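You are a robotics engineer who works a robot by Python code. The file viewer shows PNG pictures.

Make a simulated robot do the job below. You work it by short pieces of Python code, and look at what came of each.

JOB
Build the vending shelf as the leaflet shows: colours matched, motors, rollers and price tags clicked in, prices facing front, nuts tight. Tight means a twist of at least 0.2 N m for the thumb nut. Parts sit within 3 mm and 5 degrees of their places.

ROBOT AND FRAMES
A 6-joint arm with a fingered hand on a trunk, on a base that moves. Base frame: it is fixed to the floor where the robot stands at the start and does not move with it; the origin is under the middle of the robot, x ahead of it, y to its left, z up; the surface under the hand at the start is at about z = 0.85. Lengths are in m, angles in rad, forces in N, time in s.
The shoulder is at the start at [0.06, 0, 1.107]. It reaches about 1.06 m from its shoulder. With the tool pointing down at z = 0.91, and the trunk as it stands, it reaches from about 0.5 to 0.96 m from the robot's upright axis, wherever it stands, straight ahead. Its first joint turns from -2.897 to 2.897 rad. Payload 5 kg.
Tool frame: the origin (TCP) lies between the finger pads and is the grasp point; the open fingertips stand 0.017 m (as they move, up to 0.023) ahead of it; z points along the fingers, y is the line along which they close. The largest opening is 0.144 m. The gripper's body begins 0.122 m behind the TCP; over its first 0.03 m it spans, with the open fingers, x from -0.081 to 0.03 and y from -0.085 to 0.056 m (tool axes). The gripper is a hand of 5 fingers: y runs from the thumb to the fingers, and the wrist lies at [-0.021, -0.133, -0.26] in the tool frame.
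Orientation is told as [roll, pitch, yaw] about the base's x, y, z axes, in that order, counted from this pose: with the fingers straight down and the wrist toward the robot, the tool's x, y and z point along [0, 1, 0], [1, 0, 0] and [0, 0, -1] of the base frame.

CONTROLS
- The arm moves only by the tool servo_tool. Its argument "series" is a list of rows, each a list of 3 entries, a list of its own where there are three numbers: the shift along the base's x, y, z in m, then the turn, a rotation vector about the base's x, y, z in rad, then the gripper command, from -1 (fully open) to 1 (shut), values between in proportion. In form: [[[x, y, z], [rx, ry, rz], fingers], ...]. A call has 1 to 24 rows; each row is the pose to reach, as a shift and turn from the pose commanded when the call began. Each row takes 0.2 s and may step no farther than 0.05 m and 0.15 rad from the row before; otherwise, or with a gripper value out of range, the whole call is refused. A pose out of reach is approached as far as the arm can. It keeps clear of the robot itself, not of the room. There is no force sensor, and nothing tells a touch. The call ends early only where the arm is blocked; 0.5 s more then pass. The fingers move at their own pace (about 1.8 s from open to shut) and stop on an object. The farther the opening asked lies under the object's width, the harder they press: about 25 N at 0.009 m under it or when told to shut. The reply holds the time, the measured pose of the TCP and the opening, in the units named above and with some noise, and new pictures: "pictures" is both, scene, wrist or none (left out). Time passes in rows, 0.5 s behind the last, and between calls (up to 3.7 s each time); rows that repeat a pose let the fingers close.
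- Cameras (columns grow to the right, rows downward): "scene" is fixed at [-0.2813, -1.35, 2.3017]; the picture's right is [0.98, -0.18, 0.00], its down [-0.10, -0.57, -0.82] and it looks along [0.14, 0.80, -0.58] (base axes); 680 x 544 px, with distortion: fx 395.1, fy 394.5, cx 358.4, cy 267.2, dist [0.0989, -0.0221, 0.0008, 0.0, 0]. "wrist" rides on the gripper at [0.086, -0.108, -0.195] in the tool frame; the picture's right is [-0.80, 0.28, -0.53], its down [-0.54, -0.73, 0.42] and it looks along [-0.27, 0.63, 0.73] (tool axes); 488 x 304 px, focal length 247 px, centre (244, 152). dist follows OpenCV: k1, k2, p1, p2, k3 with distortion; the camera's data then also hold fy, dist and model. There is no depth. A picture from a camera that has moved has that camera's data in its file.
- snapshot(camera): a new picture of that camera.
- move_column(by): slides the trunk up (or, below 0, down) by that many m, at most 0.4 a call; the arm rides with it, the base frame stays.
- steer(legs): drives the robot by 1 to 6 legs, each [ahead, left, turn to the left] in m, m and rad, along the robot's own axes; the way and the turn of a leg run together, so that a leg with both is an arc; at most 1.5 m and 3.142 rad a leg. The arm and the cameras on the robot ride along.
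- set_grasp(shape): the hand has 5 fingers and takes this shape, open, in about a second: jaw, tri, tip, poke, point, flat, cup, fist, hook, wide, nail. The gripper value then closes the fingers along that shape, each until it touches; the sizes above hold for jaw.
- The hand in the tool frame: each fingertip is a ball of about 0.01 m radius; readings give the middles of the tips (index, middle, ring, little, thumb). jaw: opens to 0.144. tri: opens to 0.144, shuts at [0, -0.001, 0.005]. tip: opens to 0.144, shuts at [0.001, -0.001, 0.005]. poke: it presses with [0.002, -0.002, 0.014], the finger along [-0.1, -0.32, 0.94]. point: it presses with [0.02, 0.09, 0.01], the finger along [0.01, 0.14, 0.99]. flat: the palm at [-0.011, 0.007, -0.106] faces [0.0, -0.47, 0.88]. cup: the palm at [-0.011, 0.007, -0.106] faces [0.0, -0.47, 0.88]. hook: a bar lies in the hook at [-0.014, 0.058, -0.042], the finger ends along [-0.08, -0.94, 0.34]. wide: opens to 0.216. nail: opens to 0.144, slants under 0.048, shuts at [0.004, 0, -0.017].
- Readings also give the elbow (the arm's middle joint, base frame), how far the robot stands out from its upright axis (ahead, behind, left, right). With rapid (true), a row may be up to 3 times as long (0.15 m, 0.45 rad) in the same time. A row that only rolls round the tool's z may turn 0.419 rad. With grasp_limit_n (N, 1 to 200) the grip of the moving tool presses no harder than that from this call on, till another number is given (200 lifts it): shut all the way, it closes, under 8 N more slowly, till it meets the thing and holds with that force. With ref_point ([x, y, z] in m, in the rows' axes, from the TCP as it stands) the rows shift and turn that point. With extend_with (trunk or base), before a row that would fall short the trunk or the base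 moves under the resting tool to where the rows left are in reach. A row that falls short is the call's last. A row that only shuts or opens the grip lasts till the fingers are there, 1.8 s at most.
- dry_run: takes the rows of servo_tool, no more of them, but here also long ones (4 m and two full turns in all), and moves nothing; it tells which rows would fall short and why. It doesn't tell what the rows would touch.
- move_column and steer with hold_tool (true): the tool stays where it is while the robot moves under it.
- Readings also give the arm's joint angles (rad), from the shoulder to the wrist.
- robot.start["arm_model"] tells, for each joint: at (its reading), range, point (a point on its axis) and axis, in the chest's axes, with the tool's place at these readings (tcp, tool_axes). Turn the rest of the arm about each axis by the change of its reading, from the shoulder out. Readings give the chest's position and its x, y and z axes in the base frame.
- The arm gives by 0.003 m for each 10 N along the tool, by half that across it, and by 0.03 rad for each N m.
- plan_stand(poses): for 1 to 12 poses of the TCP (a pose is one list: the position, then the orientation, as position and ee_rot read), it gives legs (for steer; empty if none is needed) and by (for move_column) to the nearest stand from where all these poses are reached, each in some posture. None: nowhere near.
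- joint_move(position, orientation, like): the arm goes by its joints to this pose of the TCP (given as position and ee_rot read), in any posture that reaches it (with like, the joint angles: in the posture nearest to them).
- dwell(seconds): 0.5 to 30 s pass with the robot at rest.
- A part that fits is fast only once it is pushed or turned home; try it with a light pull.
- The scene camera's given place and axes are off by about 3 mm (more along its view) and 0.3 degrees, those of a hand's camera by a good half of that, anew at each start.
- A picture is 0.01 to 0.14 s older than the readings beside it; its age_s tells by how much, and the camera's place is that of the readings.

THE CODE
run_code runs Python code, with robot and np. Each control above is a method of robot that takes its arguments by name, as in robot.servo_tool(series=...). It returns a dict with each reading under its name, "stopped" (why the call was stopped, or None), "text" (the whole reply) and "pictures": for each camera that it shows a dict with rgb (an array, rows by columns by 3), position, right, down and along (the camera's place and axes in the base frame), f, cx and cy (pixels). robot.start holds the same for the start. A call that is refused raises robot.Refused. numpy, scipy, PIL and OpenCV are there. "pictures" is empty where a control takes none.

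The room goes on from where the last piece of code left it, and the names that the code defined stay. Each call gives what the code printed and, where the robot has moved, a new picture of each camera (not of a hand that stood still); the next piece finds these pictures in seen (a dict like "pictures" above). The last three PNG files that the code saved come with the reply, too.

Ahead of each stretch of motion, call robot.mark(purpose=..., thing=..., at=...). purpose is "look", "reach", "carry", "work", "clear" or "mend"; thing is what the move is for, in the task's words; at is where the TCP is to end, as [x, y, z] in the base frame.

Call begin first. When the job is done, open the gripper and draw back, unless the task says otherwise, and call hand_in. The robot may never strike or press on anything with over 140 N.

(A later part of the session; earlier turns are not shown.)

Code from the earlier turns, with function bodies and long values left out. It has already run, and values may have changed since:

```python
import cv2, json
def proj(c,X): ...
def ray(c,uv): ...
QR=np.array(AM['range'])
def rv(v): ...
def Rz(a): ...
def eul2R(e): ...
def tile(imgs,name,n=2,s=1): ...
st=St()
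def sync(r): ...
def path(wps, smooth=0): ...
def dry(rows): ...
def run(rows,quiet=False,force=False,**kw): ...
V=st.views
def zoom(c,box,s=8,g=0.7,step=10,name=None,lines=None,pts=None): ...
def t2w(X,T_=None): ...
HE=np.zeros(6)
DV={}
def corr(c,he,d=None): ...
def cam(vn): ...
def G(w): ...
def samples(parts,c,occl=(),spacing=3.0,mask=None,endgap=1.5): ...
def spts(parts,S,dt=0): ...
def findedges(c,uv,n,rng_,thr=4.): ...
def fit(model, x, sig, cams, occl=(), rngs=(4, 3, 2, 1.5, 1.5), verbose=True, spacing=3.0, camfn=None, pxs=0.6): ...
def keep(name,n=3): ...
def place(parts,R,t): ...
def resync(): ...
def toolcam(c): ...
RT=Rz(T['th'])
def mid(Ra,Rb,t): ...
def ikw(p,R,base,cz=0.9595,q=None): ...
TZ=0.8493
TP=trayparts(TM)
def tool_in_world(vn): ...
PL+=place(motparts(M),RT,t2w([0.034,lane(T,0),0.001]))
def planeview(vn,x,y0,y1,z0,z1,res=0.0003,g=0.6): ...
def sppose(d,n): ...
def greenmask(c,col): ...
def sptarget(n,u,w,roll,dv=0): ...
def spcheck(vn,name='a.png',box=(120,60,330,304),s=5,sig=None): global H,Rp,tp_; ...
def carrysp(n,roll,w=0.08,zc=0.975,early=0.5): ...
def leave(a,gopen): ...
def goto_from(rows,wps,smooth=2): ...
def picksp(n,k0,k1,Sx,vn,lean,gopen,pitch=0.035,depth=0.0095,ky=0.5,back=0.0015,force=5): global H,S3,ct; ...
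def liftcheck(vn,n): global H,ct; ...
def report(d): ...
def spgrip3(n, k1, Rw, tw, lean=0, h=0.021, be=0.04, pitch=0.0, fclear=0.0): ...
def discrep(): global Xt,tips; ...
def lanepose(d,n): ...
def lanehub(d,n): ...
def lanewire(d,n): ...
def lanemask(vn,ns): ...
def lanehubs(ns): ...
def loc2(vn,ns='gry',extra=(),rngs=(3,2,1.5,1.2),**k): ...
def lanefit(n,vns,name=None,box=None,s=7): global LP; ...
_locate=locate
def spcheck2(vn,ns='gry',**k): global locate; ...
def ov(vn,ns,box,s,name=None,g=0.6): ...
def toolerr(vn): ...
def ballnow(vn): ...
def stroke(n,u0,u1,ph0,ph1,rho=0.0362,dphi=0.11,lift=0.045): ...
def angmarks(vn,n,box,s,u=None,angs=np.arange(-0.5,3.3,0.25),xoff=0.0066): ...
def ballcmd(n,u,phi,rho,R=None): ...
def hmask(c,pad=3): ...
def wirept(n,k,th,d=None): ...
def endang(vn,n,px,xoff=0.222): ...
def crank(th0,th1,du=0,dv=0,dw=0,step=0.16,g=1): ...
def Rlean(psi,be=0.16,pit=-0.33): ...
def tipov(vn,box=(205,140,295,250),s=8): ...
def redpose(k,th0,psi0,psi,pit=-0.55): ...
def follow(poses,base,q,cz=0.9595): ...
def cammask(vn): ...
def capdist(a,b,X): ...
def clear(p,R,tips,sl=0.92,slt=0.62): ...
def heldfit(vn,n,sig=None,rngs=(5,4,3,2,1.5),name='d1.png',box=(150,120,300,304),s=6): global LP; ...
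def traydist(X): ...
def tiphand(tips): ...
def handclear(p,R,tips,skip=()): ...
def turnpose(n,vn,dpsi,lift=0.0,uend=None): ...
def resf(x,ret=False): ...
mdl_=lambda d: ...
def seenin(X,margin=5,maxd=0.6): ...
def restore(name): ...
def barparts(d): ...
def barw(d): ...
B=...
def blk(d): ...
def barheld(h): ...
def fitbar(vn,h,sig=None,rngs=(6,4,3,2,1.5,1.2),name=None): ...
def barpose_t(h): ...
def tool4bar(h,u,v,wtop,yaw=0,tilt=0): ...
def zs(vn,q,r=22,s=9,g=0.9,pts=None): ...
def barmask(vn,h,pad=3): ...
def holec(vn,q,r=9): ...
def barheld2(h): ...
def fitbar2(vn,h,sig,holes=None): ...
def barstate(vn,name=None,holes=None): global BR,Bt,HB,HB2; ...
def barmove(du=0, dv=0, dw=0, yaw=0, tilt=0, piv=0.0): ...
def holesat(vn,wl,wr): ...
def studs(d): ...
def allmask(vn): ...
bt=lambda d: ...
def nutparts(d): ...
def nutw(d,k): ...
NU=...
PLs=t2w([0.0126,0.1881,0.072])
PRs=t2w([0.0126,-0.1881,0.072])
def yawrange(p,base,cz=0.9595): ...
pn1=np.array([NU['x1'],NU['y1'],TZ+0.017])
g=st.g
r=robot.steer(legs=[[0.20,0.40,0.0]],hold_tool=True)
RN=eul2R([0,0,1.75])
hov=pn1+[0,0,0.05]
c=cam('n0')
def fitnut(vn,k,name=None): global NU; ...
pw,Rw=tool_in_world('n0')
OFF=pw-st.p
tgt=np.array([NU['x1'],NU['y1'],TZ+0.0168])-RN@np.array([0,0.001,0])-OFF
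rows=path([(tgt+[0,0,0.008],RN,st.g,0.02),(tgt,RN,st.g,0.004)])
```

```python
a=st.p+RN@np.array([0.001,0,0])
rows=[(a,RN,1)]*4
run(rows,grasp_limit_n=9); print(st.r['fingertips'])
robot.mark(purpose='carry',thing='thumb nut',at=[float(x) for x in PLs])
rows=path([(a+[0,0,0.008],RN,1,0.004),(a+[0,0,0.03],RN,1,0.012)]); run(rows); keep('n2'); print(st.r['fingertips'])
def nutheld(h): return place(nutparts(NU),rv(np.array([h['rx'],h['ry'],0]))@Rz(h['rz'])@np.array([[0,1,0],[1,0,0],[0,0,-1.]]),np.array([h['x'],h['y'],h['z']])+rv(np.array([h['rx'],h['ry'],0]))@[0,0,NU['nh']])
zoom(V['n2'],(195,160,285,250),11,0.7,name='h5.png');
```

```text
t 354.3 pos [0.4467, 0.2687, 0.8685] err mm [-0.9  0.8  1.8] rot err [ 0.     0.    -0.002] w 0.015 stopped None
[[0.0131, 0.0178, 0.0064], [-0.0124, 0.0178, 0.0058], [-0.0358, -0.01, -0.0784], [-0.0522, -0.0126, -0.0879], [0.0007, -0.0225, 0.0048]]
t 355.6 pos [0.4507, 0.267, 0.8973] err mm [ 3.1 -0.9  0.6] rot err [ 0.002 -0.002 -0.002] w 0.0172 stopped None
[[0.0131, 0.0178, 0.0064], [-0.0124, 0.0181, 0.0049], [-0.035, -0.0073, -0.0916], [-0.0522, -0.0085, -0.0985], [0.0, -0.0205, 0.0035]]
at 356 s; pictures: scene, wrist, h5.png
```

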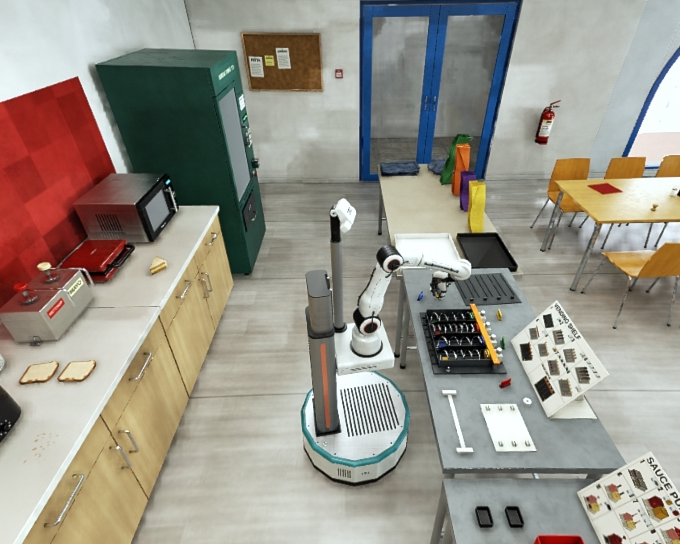

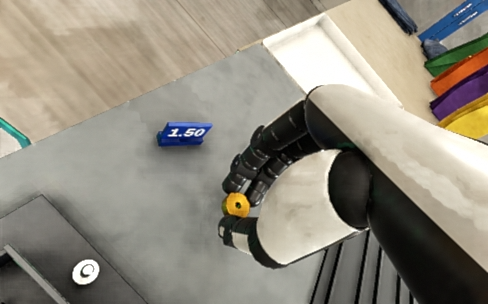

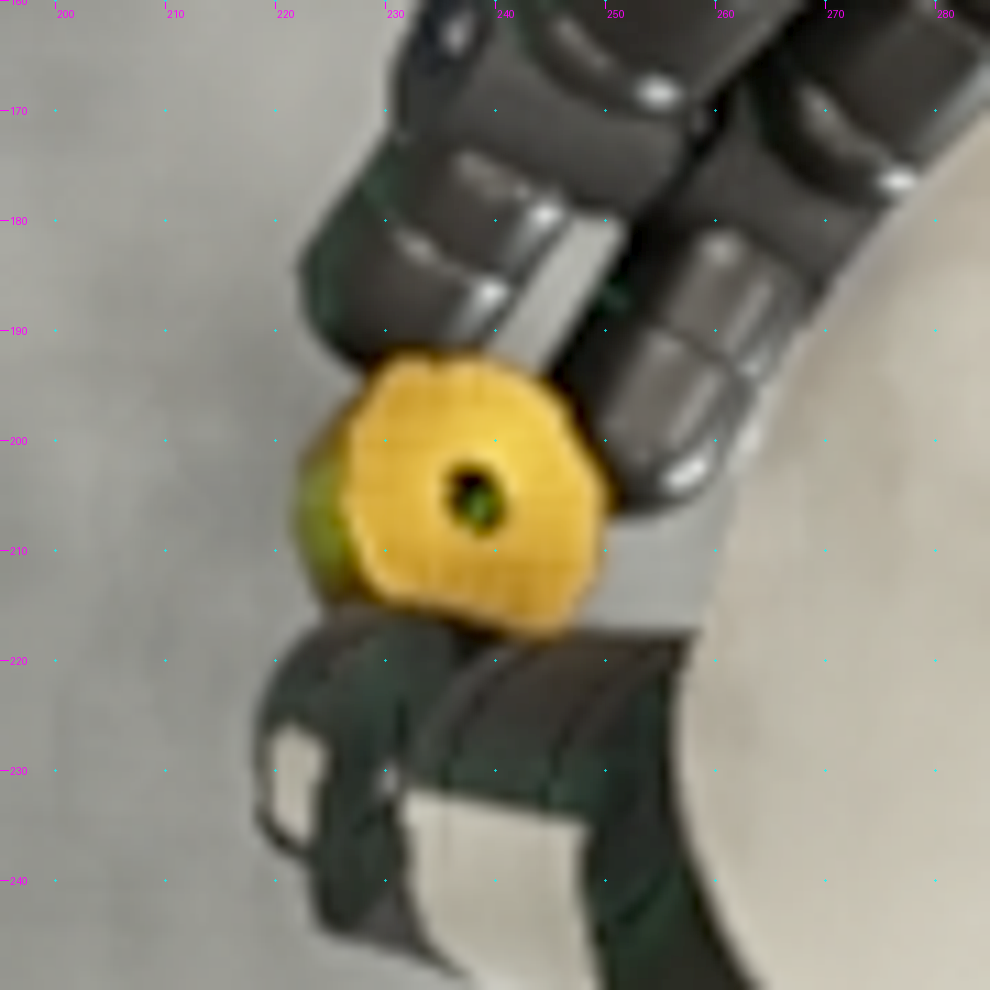

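```python
def darkc(vn,q,r=5):
    im=V[vn]['rgb'].astype(float); x0,y0=int(q[0])-r,int(q[1])-r; o=im[y0:y0+2*r+1,x0:x0+2*r+1,0]
    ref=np.median(np.r_[o[0],o[-1],o[:,0],o[:,-1]]); w=np.clip((0.85*ref-o)/(0.45*ref),0,1); yy,xx=np.mgrid[:w.shape[0],:w.shape[1]]
    return np.array([x0+0.5+(w*xx).sum()/w.sum(),y0+0.5+(w*yy).sum()/w.sum()])
def topat(vn,q,z):
    ct=toolcam(V[vn]); d=ray(ct,q); return ct['position']+d*(z-ct['position'][2])/d[2]
for vn,q in (('n1',(237,206)),('n2',(238,205))): qq=darkc(vn,q); print(vn,qq,(topat(vn,qq,0.0053)*1000).round(2))
NT=topat('n2',darkc('n2',(238,205)),0.0053)
STUD={'L':t2w([0.0126,0.1881,0.0673]),'R':t2w([0.0126,-0.1881,0.0673])}
RN=eul2R([0,0,1.85]); NB=NT+[0,0,NU['nh']]
pt_=STUD['L']-RN@NB; OFF=np.array([0.001,-0.0005,0.001])
rows=path([(st.p+[0.015,-0.015,0.05],st.R,1,0.03),(pt_+[-0.03,0.03,0.04],RN,1,0.04),(pt_+[0,0,0.022]-OFF,RN,1,0.02)],2); rows.append(rows[-1])
run(rows); keep('n3'); print(st.r['fingertips'],st.r['joint angles'],st.r["joints allow a turn about the tool's z of"])
BP=place(barparts(B),RT,t2w([0.013,0.0002,0.0556]))[:1]
def loc3(vn,extra=(),sp=0.0015,sr=0.002,msk=None):
    m=lanemask(vn,'grby').copy(); cv2.circle(m,(236,206),19,1,-1)
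    if msk is not None: m|=msk
    DV[vn]=_locate(vn,parts=TP+PL+BP+list(extra),mask=m,occl=lanehubs('grby'),sp=sp,sr=sr)
def ov3(vn,bx,s,name,extra=(),X2=None,g=0.7):
    c=cam(vn); P_=TP+PL+BP+list(extra); X=spts(P_,samples(P_,c,lanehubs('grby'),2.0,hmask(c,0),0.3))
    if X2 is not None: X=np.concatenate([X,X2])
    tile([zoom(c,bx,s,g),zoom(c,bx,s,g,pts=X)],name,2)
loc3('n3'); ov3('n3',(150,170,270,304),7,'h6.png')
```

```text
n1 [237.1626 206.854 ] [1.23 0.21 5.3 ]
n2 [238.2602 205.4666] [0.62 2.09 5.3 ]
t 357.8 pos [0.588, 0.1299, 0.9678] err mm [-0.1 -0.   1.1] rot err [ 0.006  0.005 -0.004] w 0.0172 stopped None
[[0.0131, 0.0178, 0.0064], [-0.0124, 0.0181, 0.0049], [-0.0366, -0.0073, -0.0919], [-0.0518, -0.0079, -0.0998], [0.0, -0.0205, 0.0035]] [0.117, 0.588, 0.0, 1.091, -0.12, 2.114, -2.663] [4.014, -0.175]
n [946] med res 0.21 a=-0.6(0.3) b=0.7(0.2) c=0.1(0.2) d=-0.3(0.9) e=-0.6(1.0) f=0.4(0.4)
at 358 s; pictures: scene, wrist, h6.png
```

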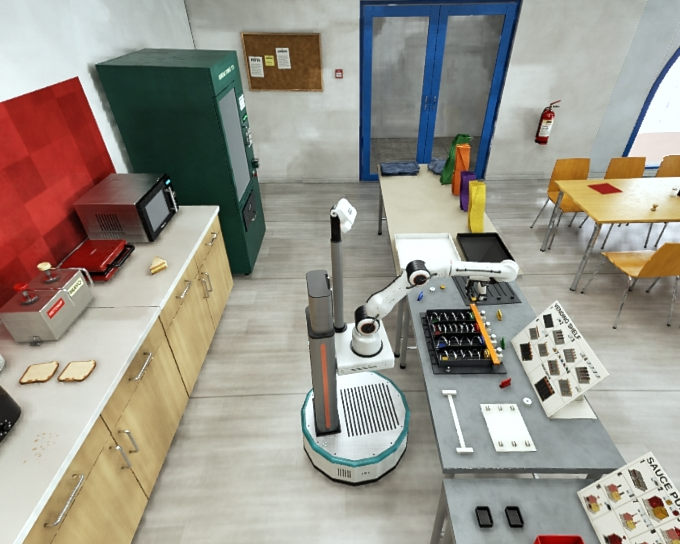

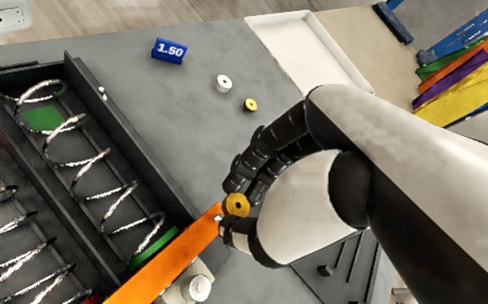

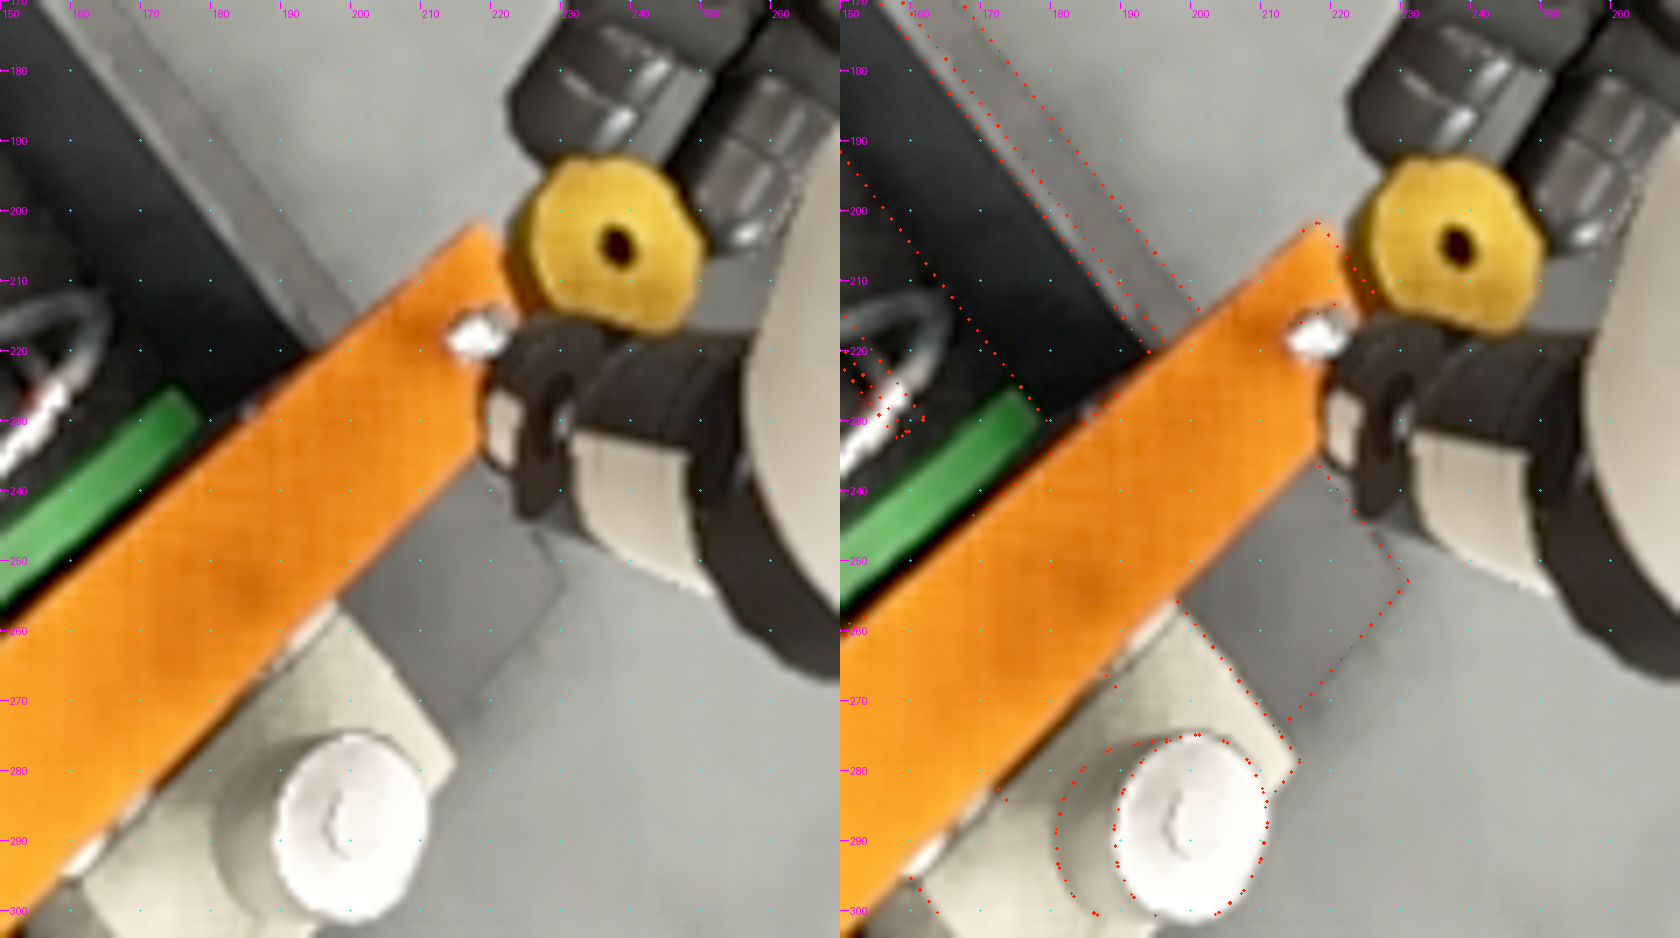

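```python
print(proj(cam('n3'),STUD['L']))
def nutstate(vn,side,z=None,q=None):
    global NT
    qq=darkc(vn,proj(toolcam(V[vn]),NT) if q is None else q); NT=topat(vn,qq,NT[2] if z is None else z)
    pw,Rw=tool_in_world(vn); nb=pw+Rw@(NT+[0,0,NU['nh']]); e=nb-STUD[side]
    print('hole px',qq.round(2),'top in tool',(NT*1000).round(1),'nut bottom - stud tip (world mm)',(e*1000).round(1),'tool tilt',(Rw[:2,2]).round(4)); return e
e=nutstate('n3','L')
tgt=st.p-e+[0,0,0.0025]
rows=path([(tgt+[0,0,0.004],RN,1,0.008),(tgt,RN,1,0.004)]); rows.append(rows[-1]); run(rows); keep('n4'); loc3('n4'); e=nutstate('n4','L'); ov3('n4',(170,170,270,290),8,'h7.png')
```

```text
[221.7751 216.1117]
hole px [238.25 205.51] top in tool [0.6 2.  5.3] nut bottom - stud tip (world mm) [-1.2  2.1 20.6] tool tilt [-0.0037  0.0031]
t 358.8 pos [0.5908, 0.1286, 0.9496] err mm [1.5 0.7 1. ] rot err [ 0.005  0.002 -0.004] w 0.0172 stopped None
n [724] med res 0.56 a=-1.4(0.4) b=-1.9(0.3) c=-1.6(0.3) d=11.1(1.3) e=-3.8(1.3) f=-1.8(0.7)
hole px [238.11 205.84] top in tool [0.6 1.7 5.3] nut bottom - stud tip (world mm) [ 1.2 -2.6  2.8] tool tilt [-0.0003  0.0107]
at 359 s; pictures: scene, wrist, h7.png
```

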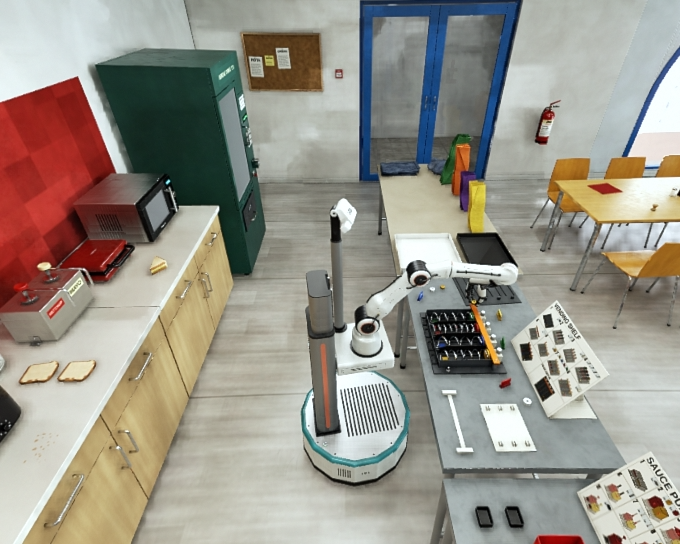

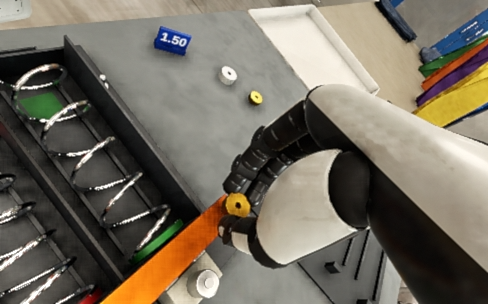

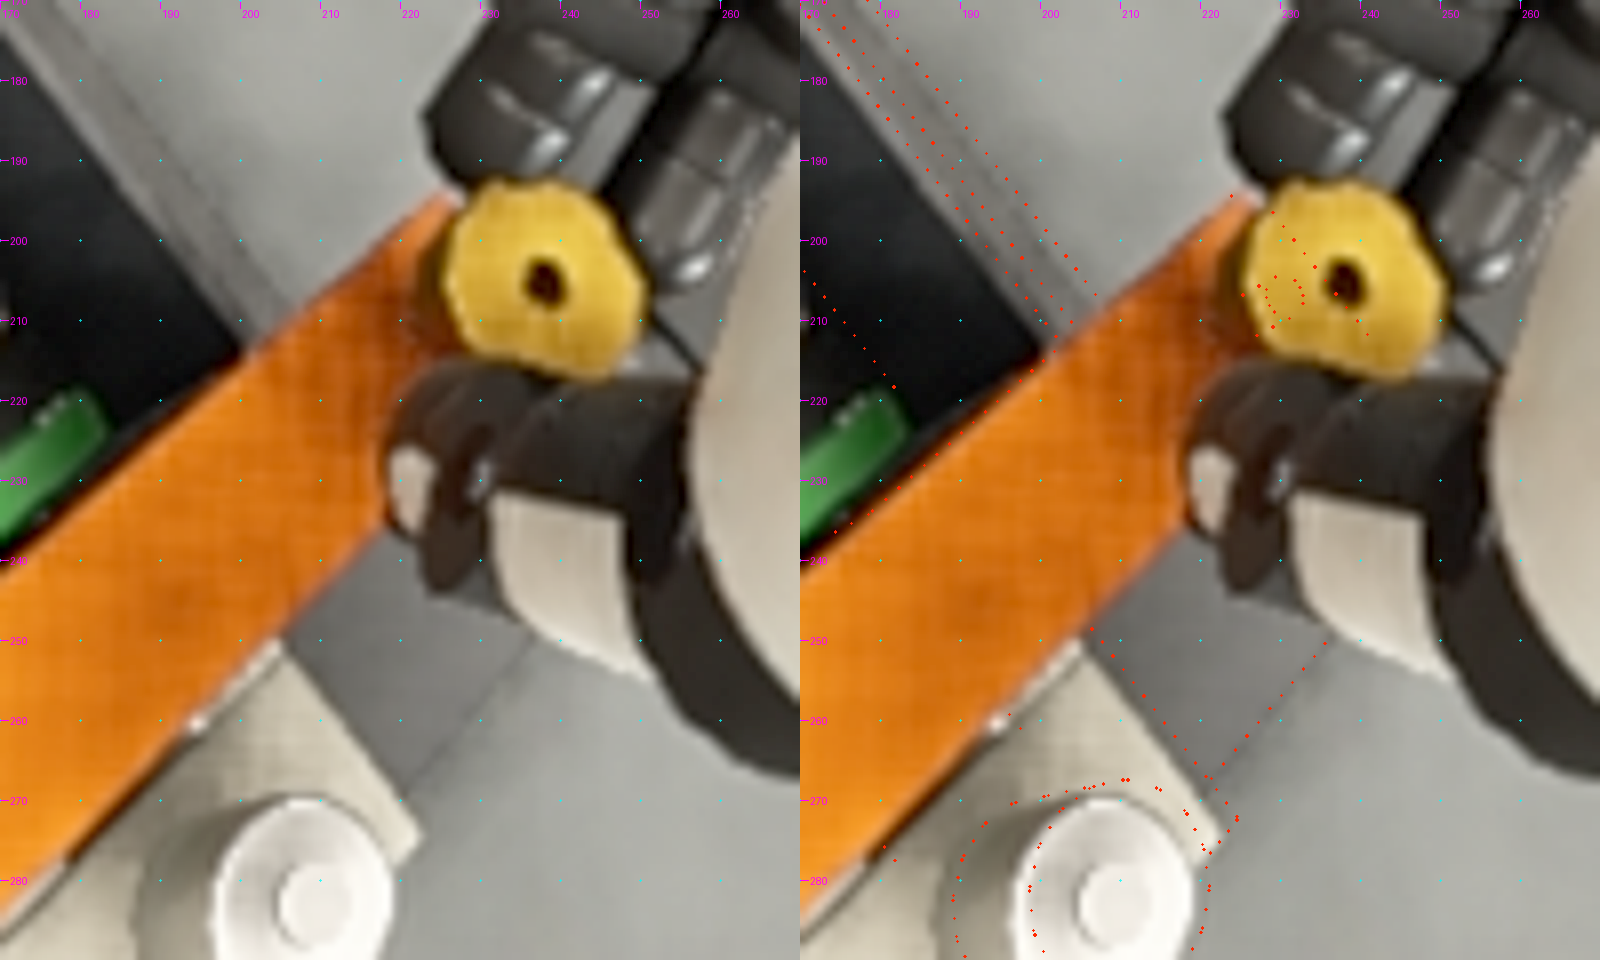

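```python
def locr(vn,extra=(),msk=None,n=7,sp=0.0015,sr=0.002,circ=True,seed=0,parts=None):
    m=lanemask(vn,'grby').copy()
    if circ: cv2.circle(m,(236,206),19,1,-1)
    if msk is not None: m|=msk
    c=corr(V[vn],HE); c['mask']=m; parts=parts or (TP+PL+BP+list(extra)); occl=lanehubs('grby'); rg=np.random.default_rng(seed); out=[]
    S_=samples(parts,c,occl,3.0,m); X=spts(parts,S_); X2=spts(parts,S_,1e-3); sg=np.array([sp]*3+[sr]*3)
    def one(x,rngs):
        for r_ in rngs:
            cc=corr(c,np.zeros(6),x); uv=proj(cc,X); t=proj(cc,X2)-uv; t/=np.linalg.norm(t,axis=1)[:,None]; nn=np.stack([-t[:,1],t[:,0]],1)
            off,w0=findedges(c,uv,nn,r_); tg=uv+nn*off[:,None]
            f=lambda v:((proj(corr(c,np.zeros(6),v),X)-tg)*nn).sum(1)
            for it in range(3):
                r0=f(x); J=np.array([(f(x+np.eye(6)[k]*1e-5)-r0)/1e-5 for k in range(6)]).T; w=w0/(1+(r0/(0.25*r_+0.1))**2)/0.36
                Hs=J.T@(J*w[:,None])+np.diag(1/sg**2); x=x-np.linalg.solve(Hs,J.T@(w*r0)+x/sg**2)
        r0=f(x); return (w0*np.exp(-(r0/0.5)**2)).sum(),x
    for i in range(n):
        x=np.zeros(6) if i<2 else np.r_[rg.normal(0,0.0011,3),np.zeros(3)]
        out.append(one(x,(3,2,1.5,1.2) if i==0 else (2,1.5,1.2,1.2)))
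    out.sort(key=lambda t:-t[0]); DV[vn]=out[0][1]
    print('locate',len(X),[round(o[0]) for o in out],(out[0][1]*1000).round(1))
locr('n3'); e=nutstate('n3','L'); locr('n4'); e=nutstate('n4','L'); ov3('n4',(170,170,270,290),8,'h8.png')
```

```text
locate 977 [578, 577, 576, 576, 576, 576, 576] [-0.5  0.6 -0.1  0.4 -0.2  0.6]
hole px [238.25 205.51] top in tool [0.6 2.  5.3] nut bottom - stud tip (world mm) [-1.2  2.1 20.4] tool tilt [-0.004   0.0038]
locate 999 [544, 218, 212, 212, 207, 204, 190] [ 0.4  2.6 -0.4  0.7 -0.6  0.6]
hole px [238.11 205.84] top in tool [0.6 1.7 5.3] nut bottom - stud tip (world mm) [ 2.  -0.2  2.6] tool tilt [-0.0035  0.0003]
at 359 s; pictures: h8.png
```

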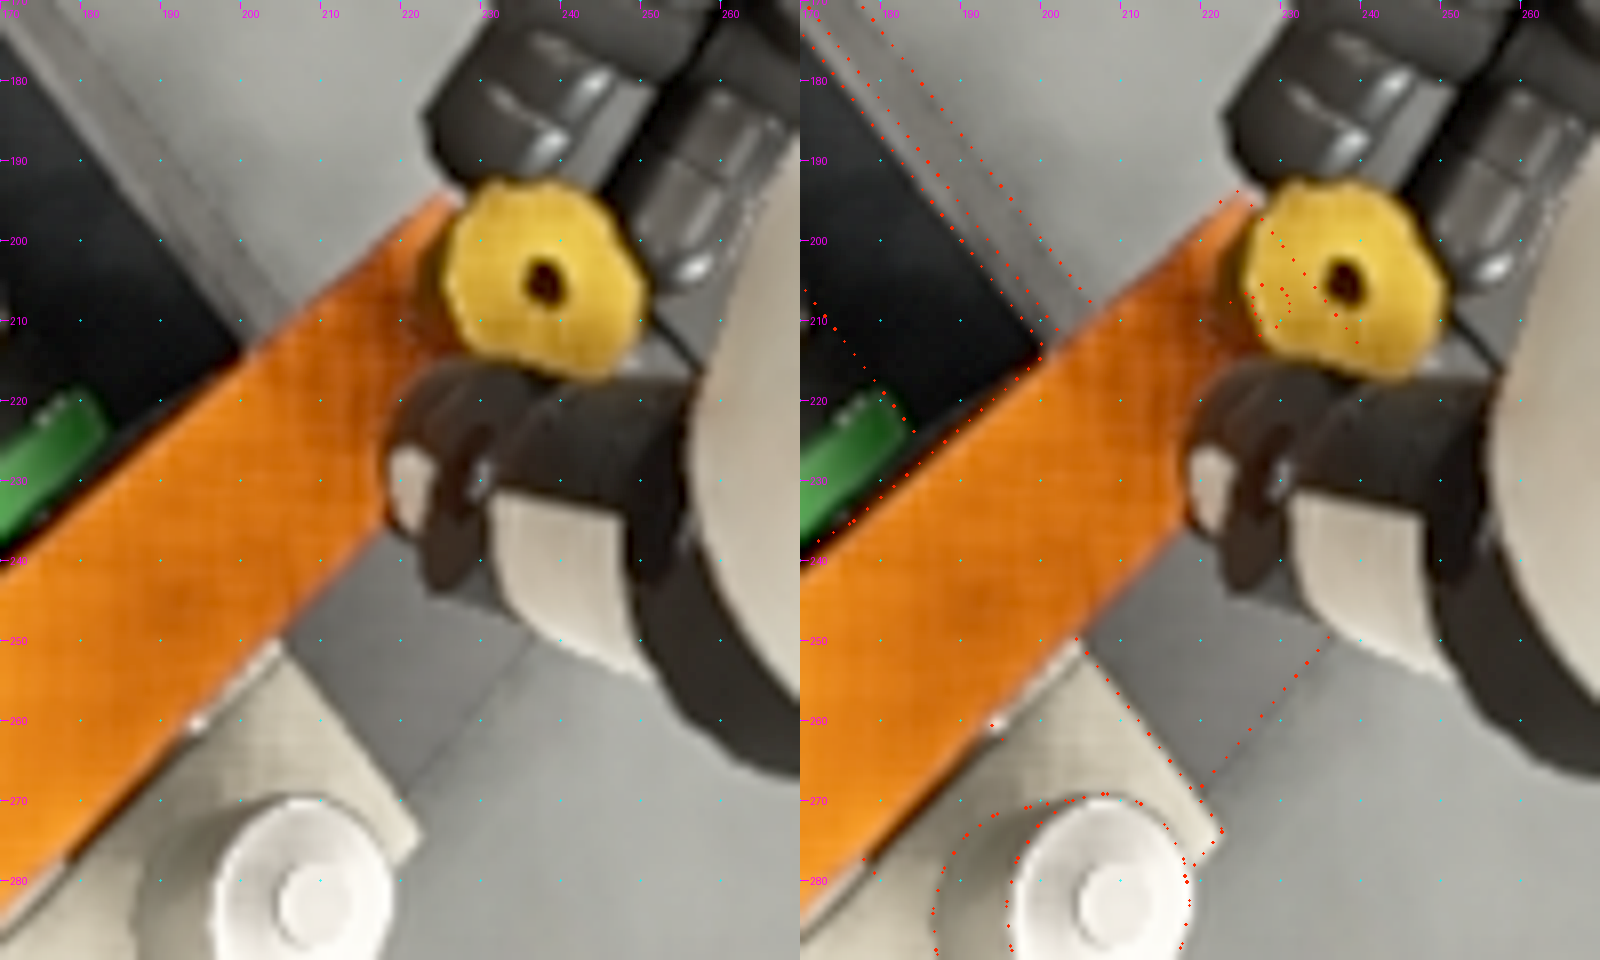

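```python
p1=st.p-e*[1,1,0]+[0,0,-0.0012]
rows=[(p1,RN,1),(p1,RN,1)]; run(rows); keep('n5'); locr('n5',n=12); e=nutstate('n5','L')
```

```text
t 359.3 pos [0.5891, 0.128, 0.9491] err mm [ 1.9 -0.   1.7] rot err [ 0.004  0.001 -0.004] w 0.0172 stopped None
locate 1004 [598, 597, 536, 535, 249, 225, 224, 220, 220, 220, 207, 176] [-1.2  2.1  0.8 -0.5 -2.   0. ]
hole px [238.17 205.57] top in tool [0.7 1.9 5.3] nut bottom - stud tip (world mm) [-1.1  0.1  2. ] tool tilt [0.0013 0.002 ]
at 359 s; pictures: scene, wrist
```

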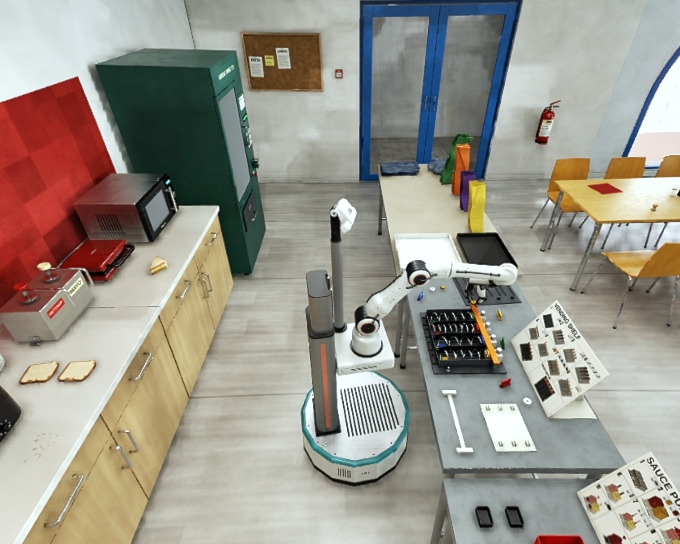

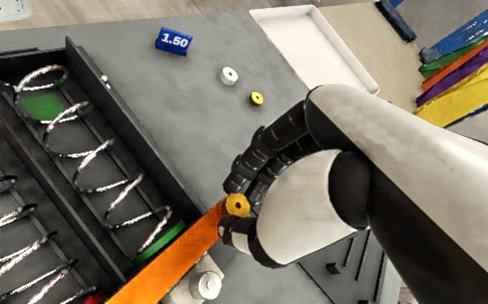

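```python
p1=st.p+np.array([0.0007,0,-0.004])
rows=[(st.p+[0.0007,0,-0.001],RN,1),(st.p+[0.0007,0,-0.0025],RN,1),(p1,RN,1),(p1,RN,1)]; run(rows); keep('n6'); locr('n6',n=12); e=nutstate('n6','L'); print(st.r['fingertips'])
tile([zoom(V['n5'],(205,175,275,245),11,0.7),zoom(V['n6'],(205,175,275,245),11,0.7)],'h9.png',2)
```

```text
t 360.2 pos [0.5885, 0.1274, 0.9448] err mm [ 0.6 -0.6  1.4] rot err [ 0.004  0.002 -0.004] w 0.0166 stopped None
locate 997 [583, 580, 567, 561, 559, 558, 556, 539, 528, 527, 524, 196] [-2.   1.7 -0.3 -1.1 -1.7  0.1]
hole px [238.4  206.21] top in tool [0.2 1.5 5.3] nut bottom - stud tip (world mm) [-0.  -0.1 -2.1] tool tilt [0.    0.002]
[[0.0118, 0.0179, 0.0061], [-0.0124, 0.0181, 0.0049], [-0.0361, -0.0061, -0.0927], [-0.0518, -0.0079, -0.0998], [0.0, -0.0205, 0.0035]]
at 360 s; pictures: scene, wrist, h9.png
```

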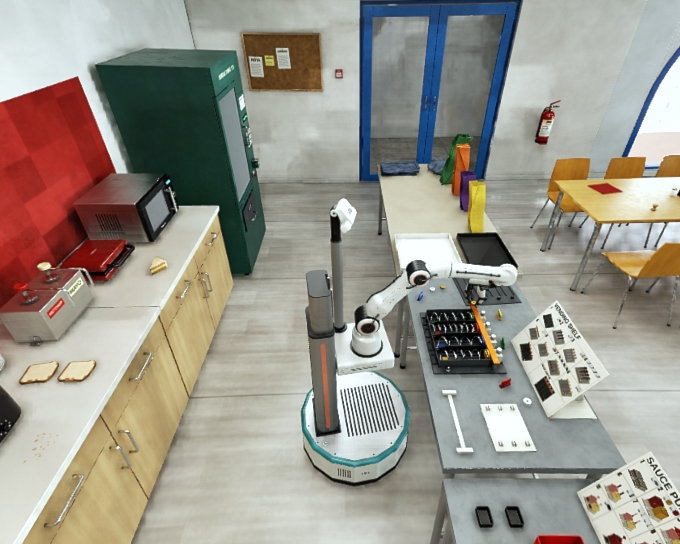

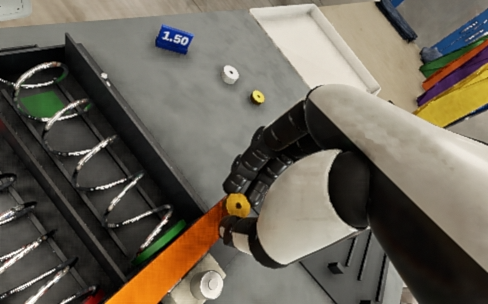

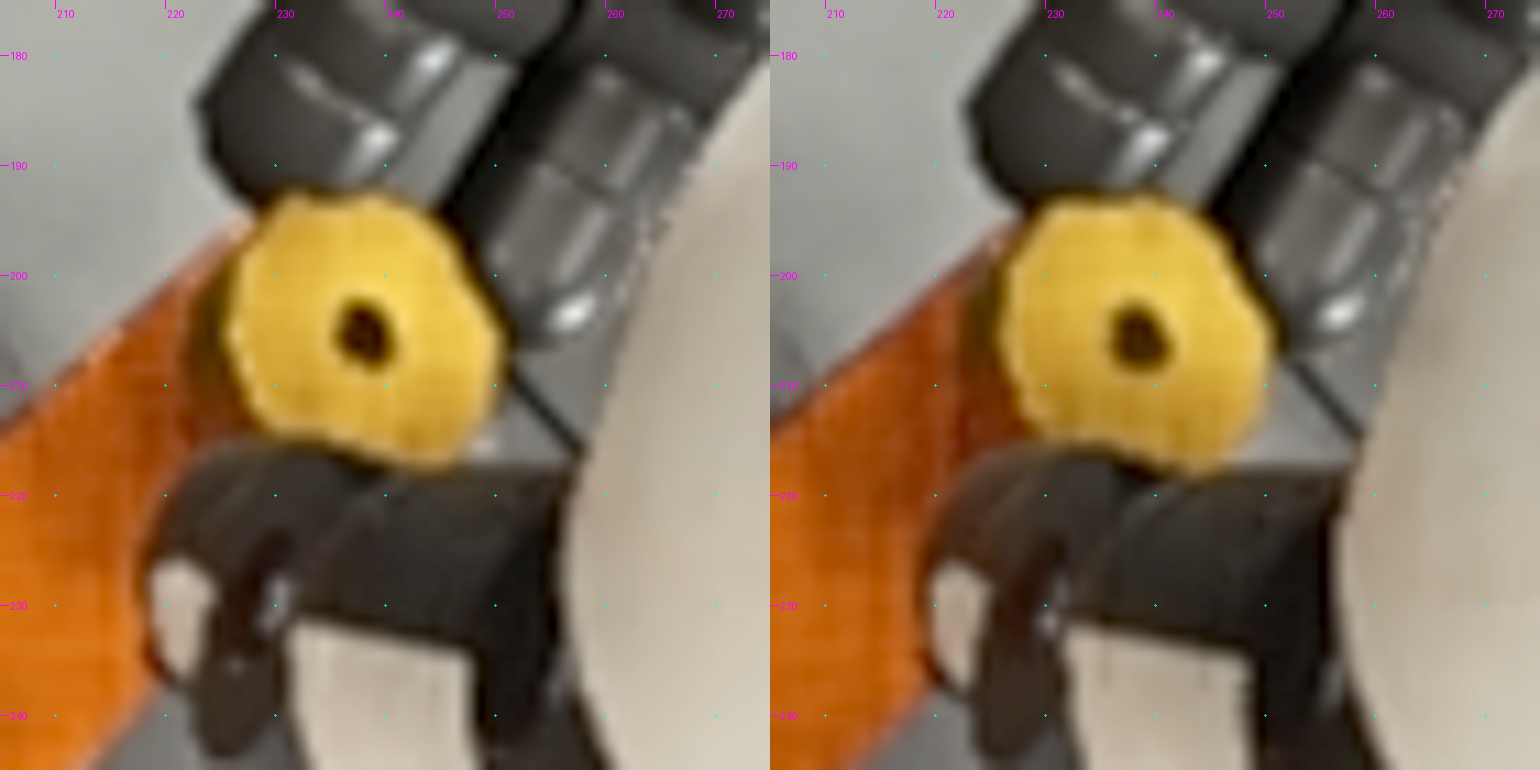

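```python
p1=st.p+np.array([0,0,-0.003])
rows=[(0.5*(st.p+p1),RN,1),(p1,RN,1),(p1,RN,1)]; run(rows); keep('n7'); locr('n7',n=12); e=nutstate('n7','L'); print(st.r['fingertips'])
tile([zoom(V['n6'],(205,175,275,245),11,0.7),zoom(V['n7'],(205,175,275,245),11,0.7)],'i1.png',2)
```

```text
t 360.9 pos [0.5891, 0.1294, 0.9417] err mm [1.2 1.4 1.3] rot err [ 0.004  0.002 -0.004] w 0.0163 stopped None
locate 1014 [597, 596, 596, 596, 594, 549, 490, 375, 250, 226, 178, 177] [-0.3  1.3 -0.1  0.4 -2.6 -2.1]
hole px [238.64 205.94] top in tool [0.1 1.9 5.3] nut bottom - stud tip (world mm) [-0.   0.6 -5.3] tool tilt [0.0002 0.0021]
[[0.0118, 0.0179, 0.0061], [-0.0124, 0.0181, 0.0049], [-0.0361, -0.0061, -0.0927], [-0.0518, -0.0079, -0.0998], [0.0, -0.0205, 0.0035]]
at 361 s; pictures: scene, wrist, i1.png
```

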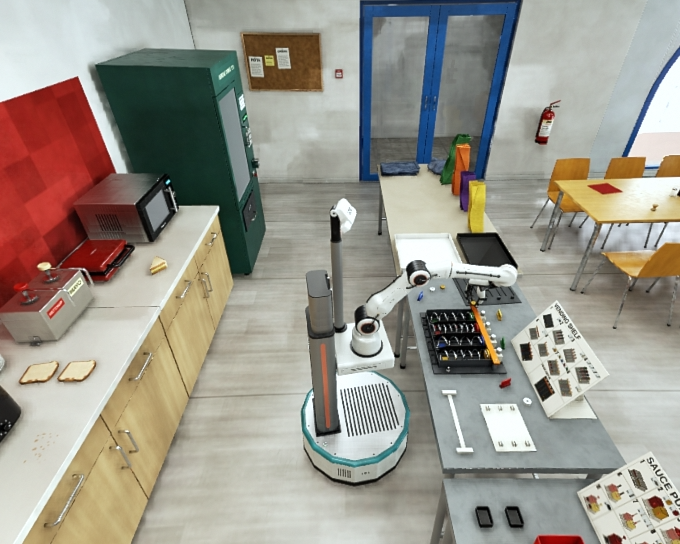

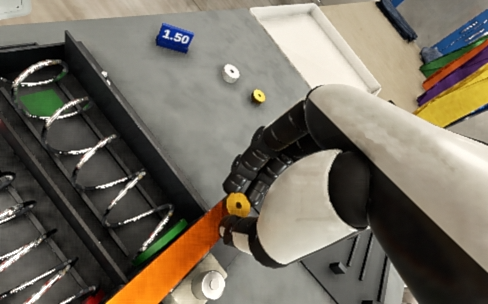

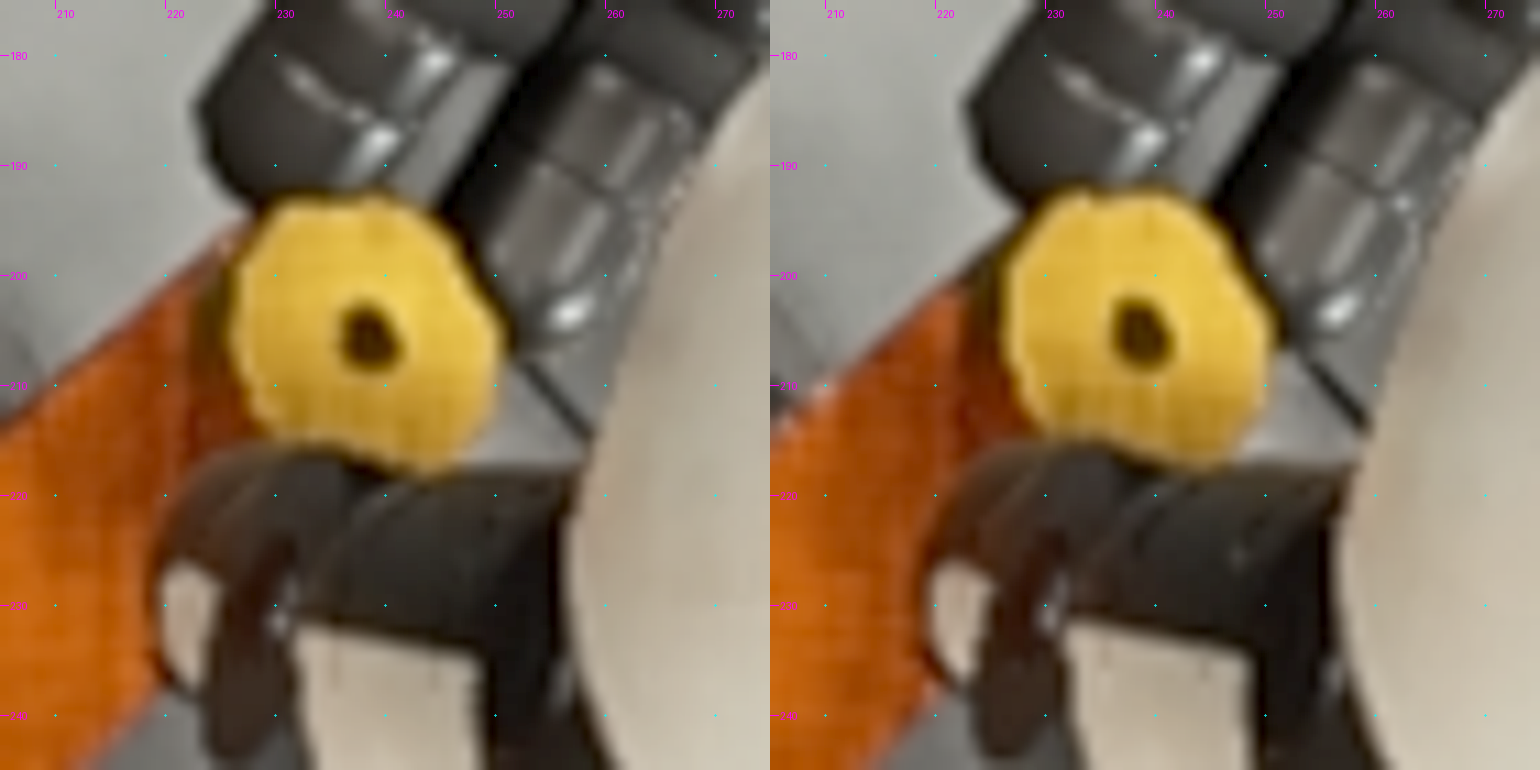

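```python
p1=st.p+np.array([0,-0.0004,-0.0035])
rows=[(0.5*(st.p+p1),RN,1),(p1,RN,1),(p1,RN,1)]; run(rows); keep('n8'); locr('n8',n=12); e=nutstate('n8','L'); print(st.r['fingertips'])
tile([zoom(V['n7'],(205,175,275,245),11,0.7),zoom(V['n8'],(205,175,275,245),11,0.7)],'i2.png',2)
```

```text
t 361.6 pos [0.5901, 0.1283, 0.9407] err mm [2.2 0.7 3.8] rot err [ 0.006  0.002 -0.004] w 0.0168 stopped None
locate 1009 [587, 586, 582, 579, 528, 459, 221, 221, 220, 218, 217, 175] [-1.2  1.6  0.7  0.3 -1.5 -1. ]
hole px [238.71 205.63] top in tool [0.1 2.2 5.3] nut bottom - stud tip (world mm) [-0.  1. -6.] tool tilt [0.0006 0.0036]
[[0.0118, 0.0179, 0.0061], [-0.0124, 0.0181, 0.0049], [-0.0361, -0.0061, -0.0927], [-0.0518, -0.0079, -0.0998], [0.0, -0.0205, 0.0035]]
at 362 s; pictures: scene, wrist, i2.png
```

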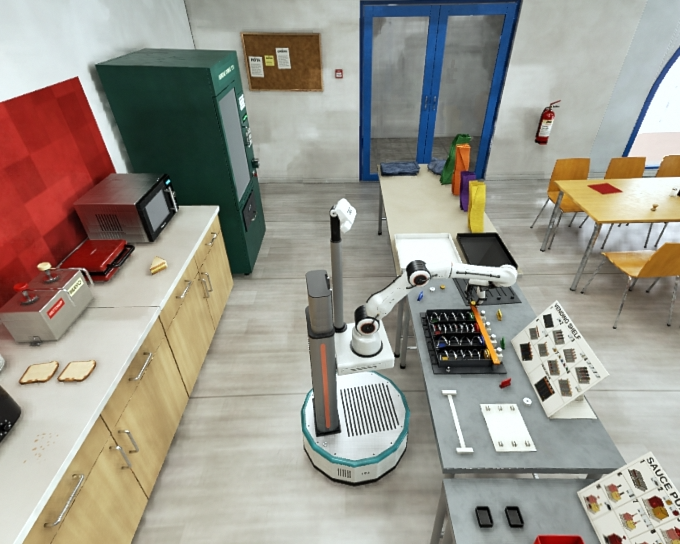

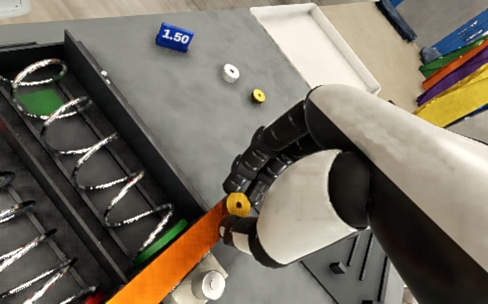

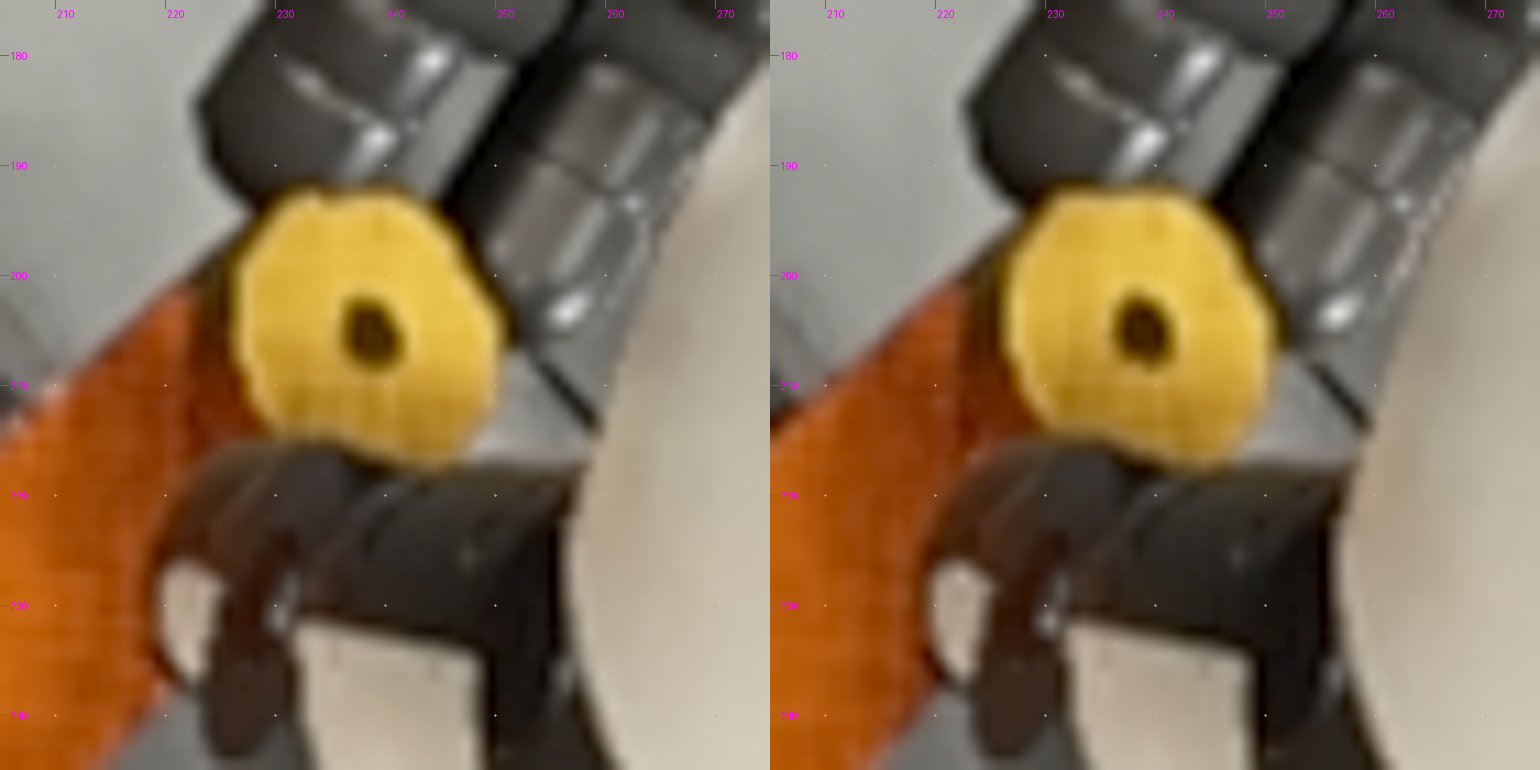

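```python
def turnrows(axis_pt,p0,R0_,dyaw,g,step=0.25,dz=0.0,ease=True):
    N=int(np.ceil(abs(dyaw)/step))+(1 if ease else 0); w=np.ones(N)
    if ease: w[0]=w[-1]=0.5
    ts=np.cumsum(w)/w.sum()
    return [(axis_pt+Rz(dyaw*t)@(p0-axis_pt)+[0,0,dz*t],Rz(dyaw*t)@R0_,g) for t in ts]
AXc=st.p+RN@np.array([0.0003,0.0018,0])+np.array([0.0,-0.0006,0]); 
rows=turnrows(AXc,st.p+[0,-0.0006,0.0005],RN,-4.0,1,0.25,-0.0005)
print(len(rows),dry(rows))
robot.mark(purpose='work',thing='thumb nut',at=[float(x) for x in rows[-1][0]])
try:
    run(rows,force=True)
except robot.Refused as ex: print('refused',ex)
keep('n9'); locr('n9',n=12); e=nutstate('n9','L'); print(st.r['fingertips'],st.r['joint angles'],st.r["joints allow a turn about the tool's z of"]); ov3('n9',(170,150,290,270),7,'i3.png')
```

```text
DRY: would fall short: row 14, 15, 16, 17 (row 14: joint 6 at its end (1 is at the shoulder); short by 0.002 m and 2.601 rad; another posture of the arm reaches the last pose; with extend_with the robot looks for a place from which the rows are in reach)
fingertips at the last pose, as now bent (base frame): [[0.589, 0.109, 0.931], [0.568, 0.122, 0.932], [0.562, 0.155, 1.03], [0.55, 0.166, 1.037], [0.601, 0.148, 0.933]]
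17 False
t 365.7 pos [0.5888, 0.1296, 0.941] err mm [ 0.9 -0.7  4.1] rot err [-0.008 -0.005  0.   ] w 0.0143 stopped None
locate 1065 [431, 429, 424, 421, 419, 414, 412, 410, 410, 329, 324, 301] [ 0.5  2.3 -1.2 -3.   4.6 -1.9]
hole px [238.87 205.56] top in tool [-0.   2.3  5.3] nut bottom - stud tip (world mm) [-0.6 -0.4 -7. ] tool tilt [ 0.0025 -0.0121]
[[0.0121, 0.0171, 0.0062], [-0.0124, 0.0181, 0.0049], [-0.0361, -0.0061, -0.0927], [-0.0518, -0.0079, -0.0998], [-0.0005, -0.0206, 0.0041]] [-0.267, 0.663, 0.0, 1.038, -1.415, 2.489, 1.41] [0.175, -4.189]
at 366 s; pictures: scene, wrist, i3.png
```

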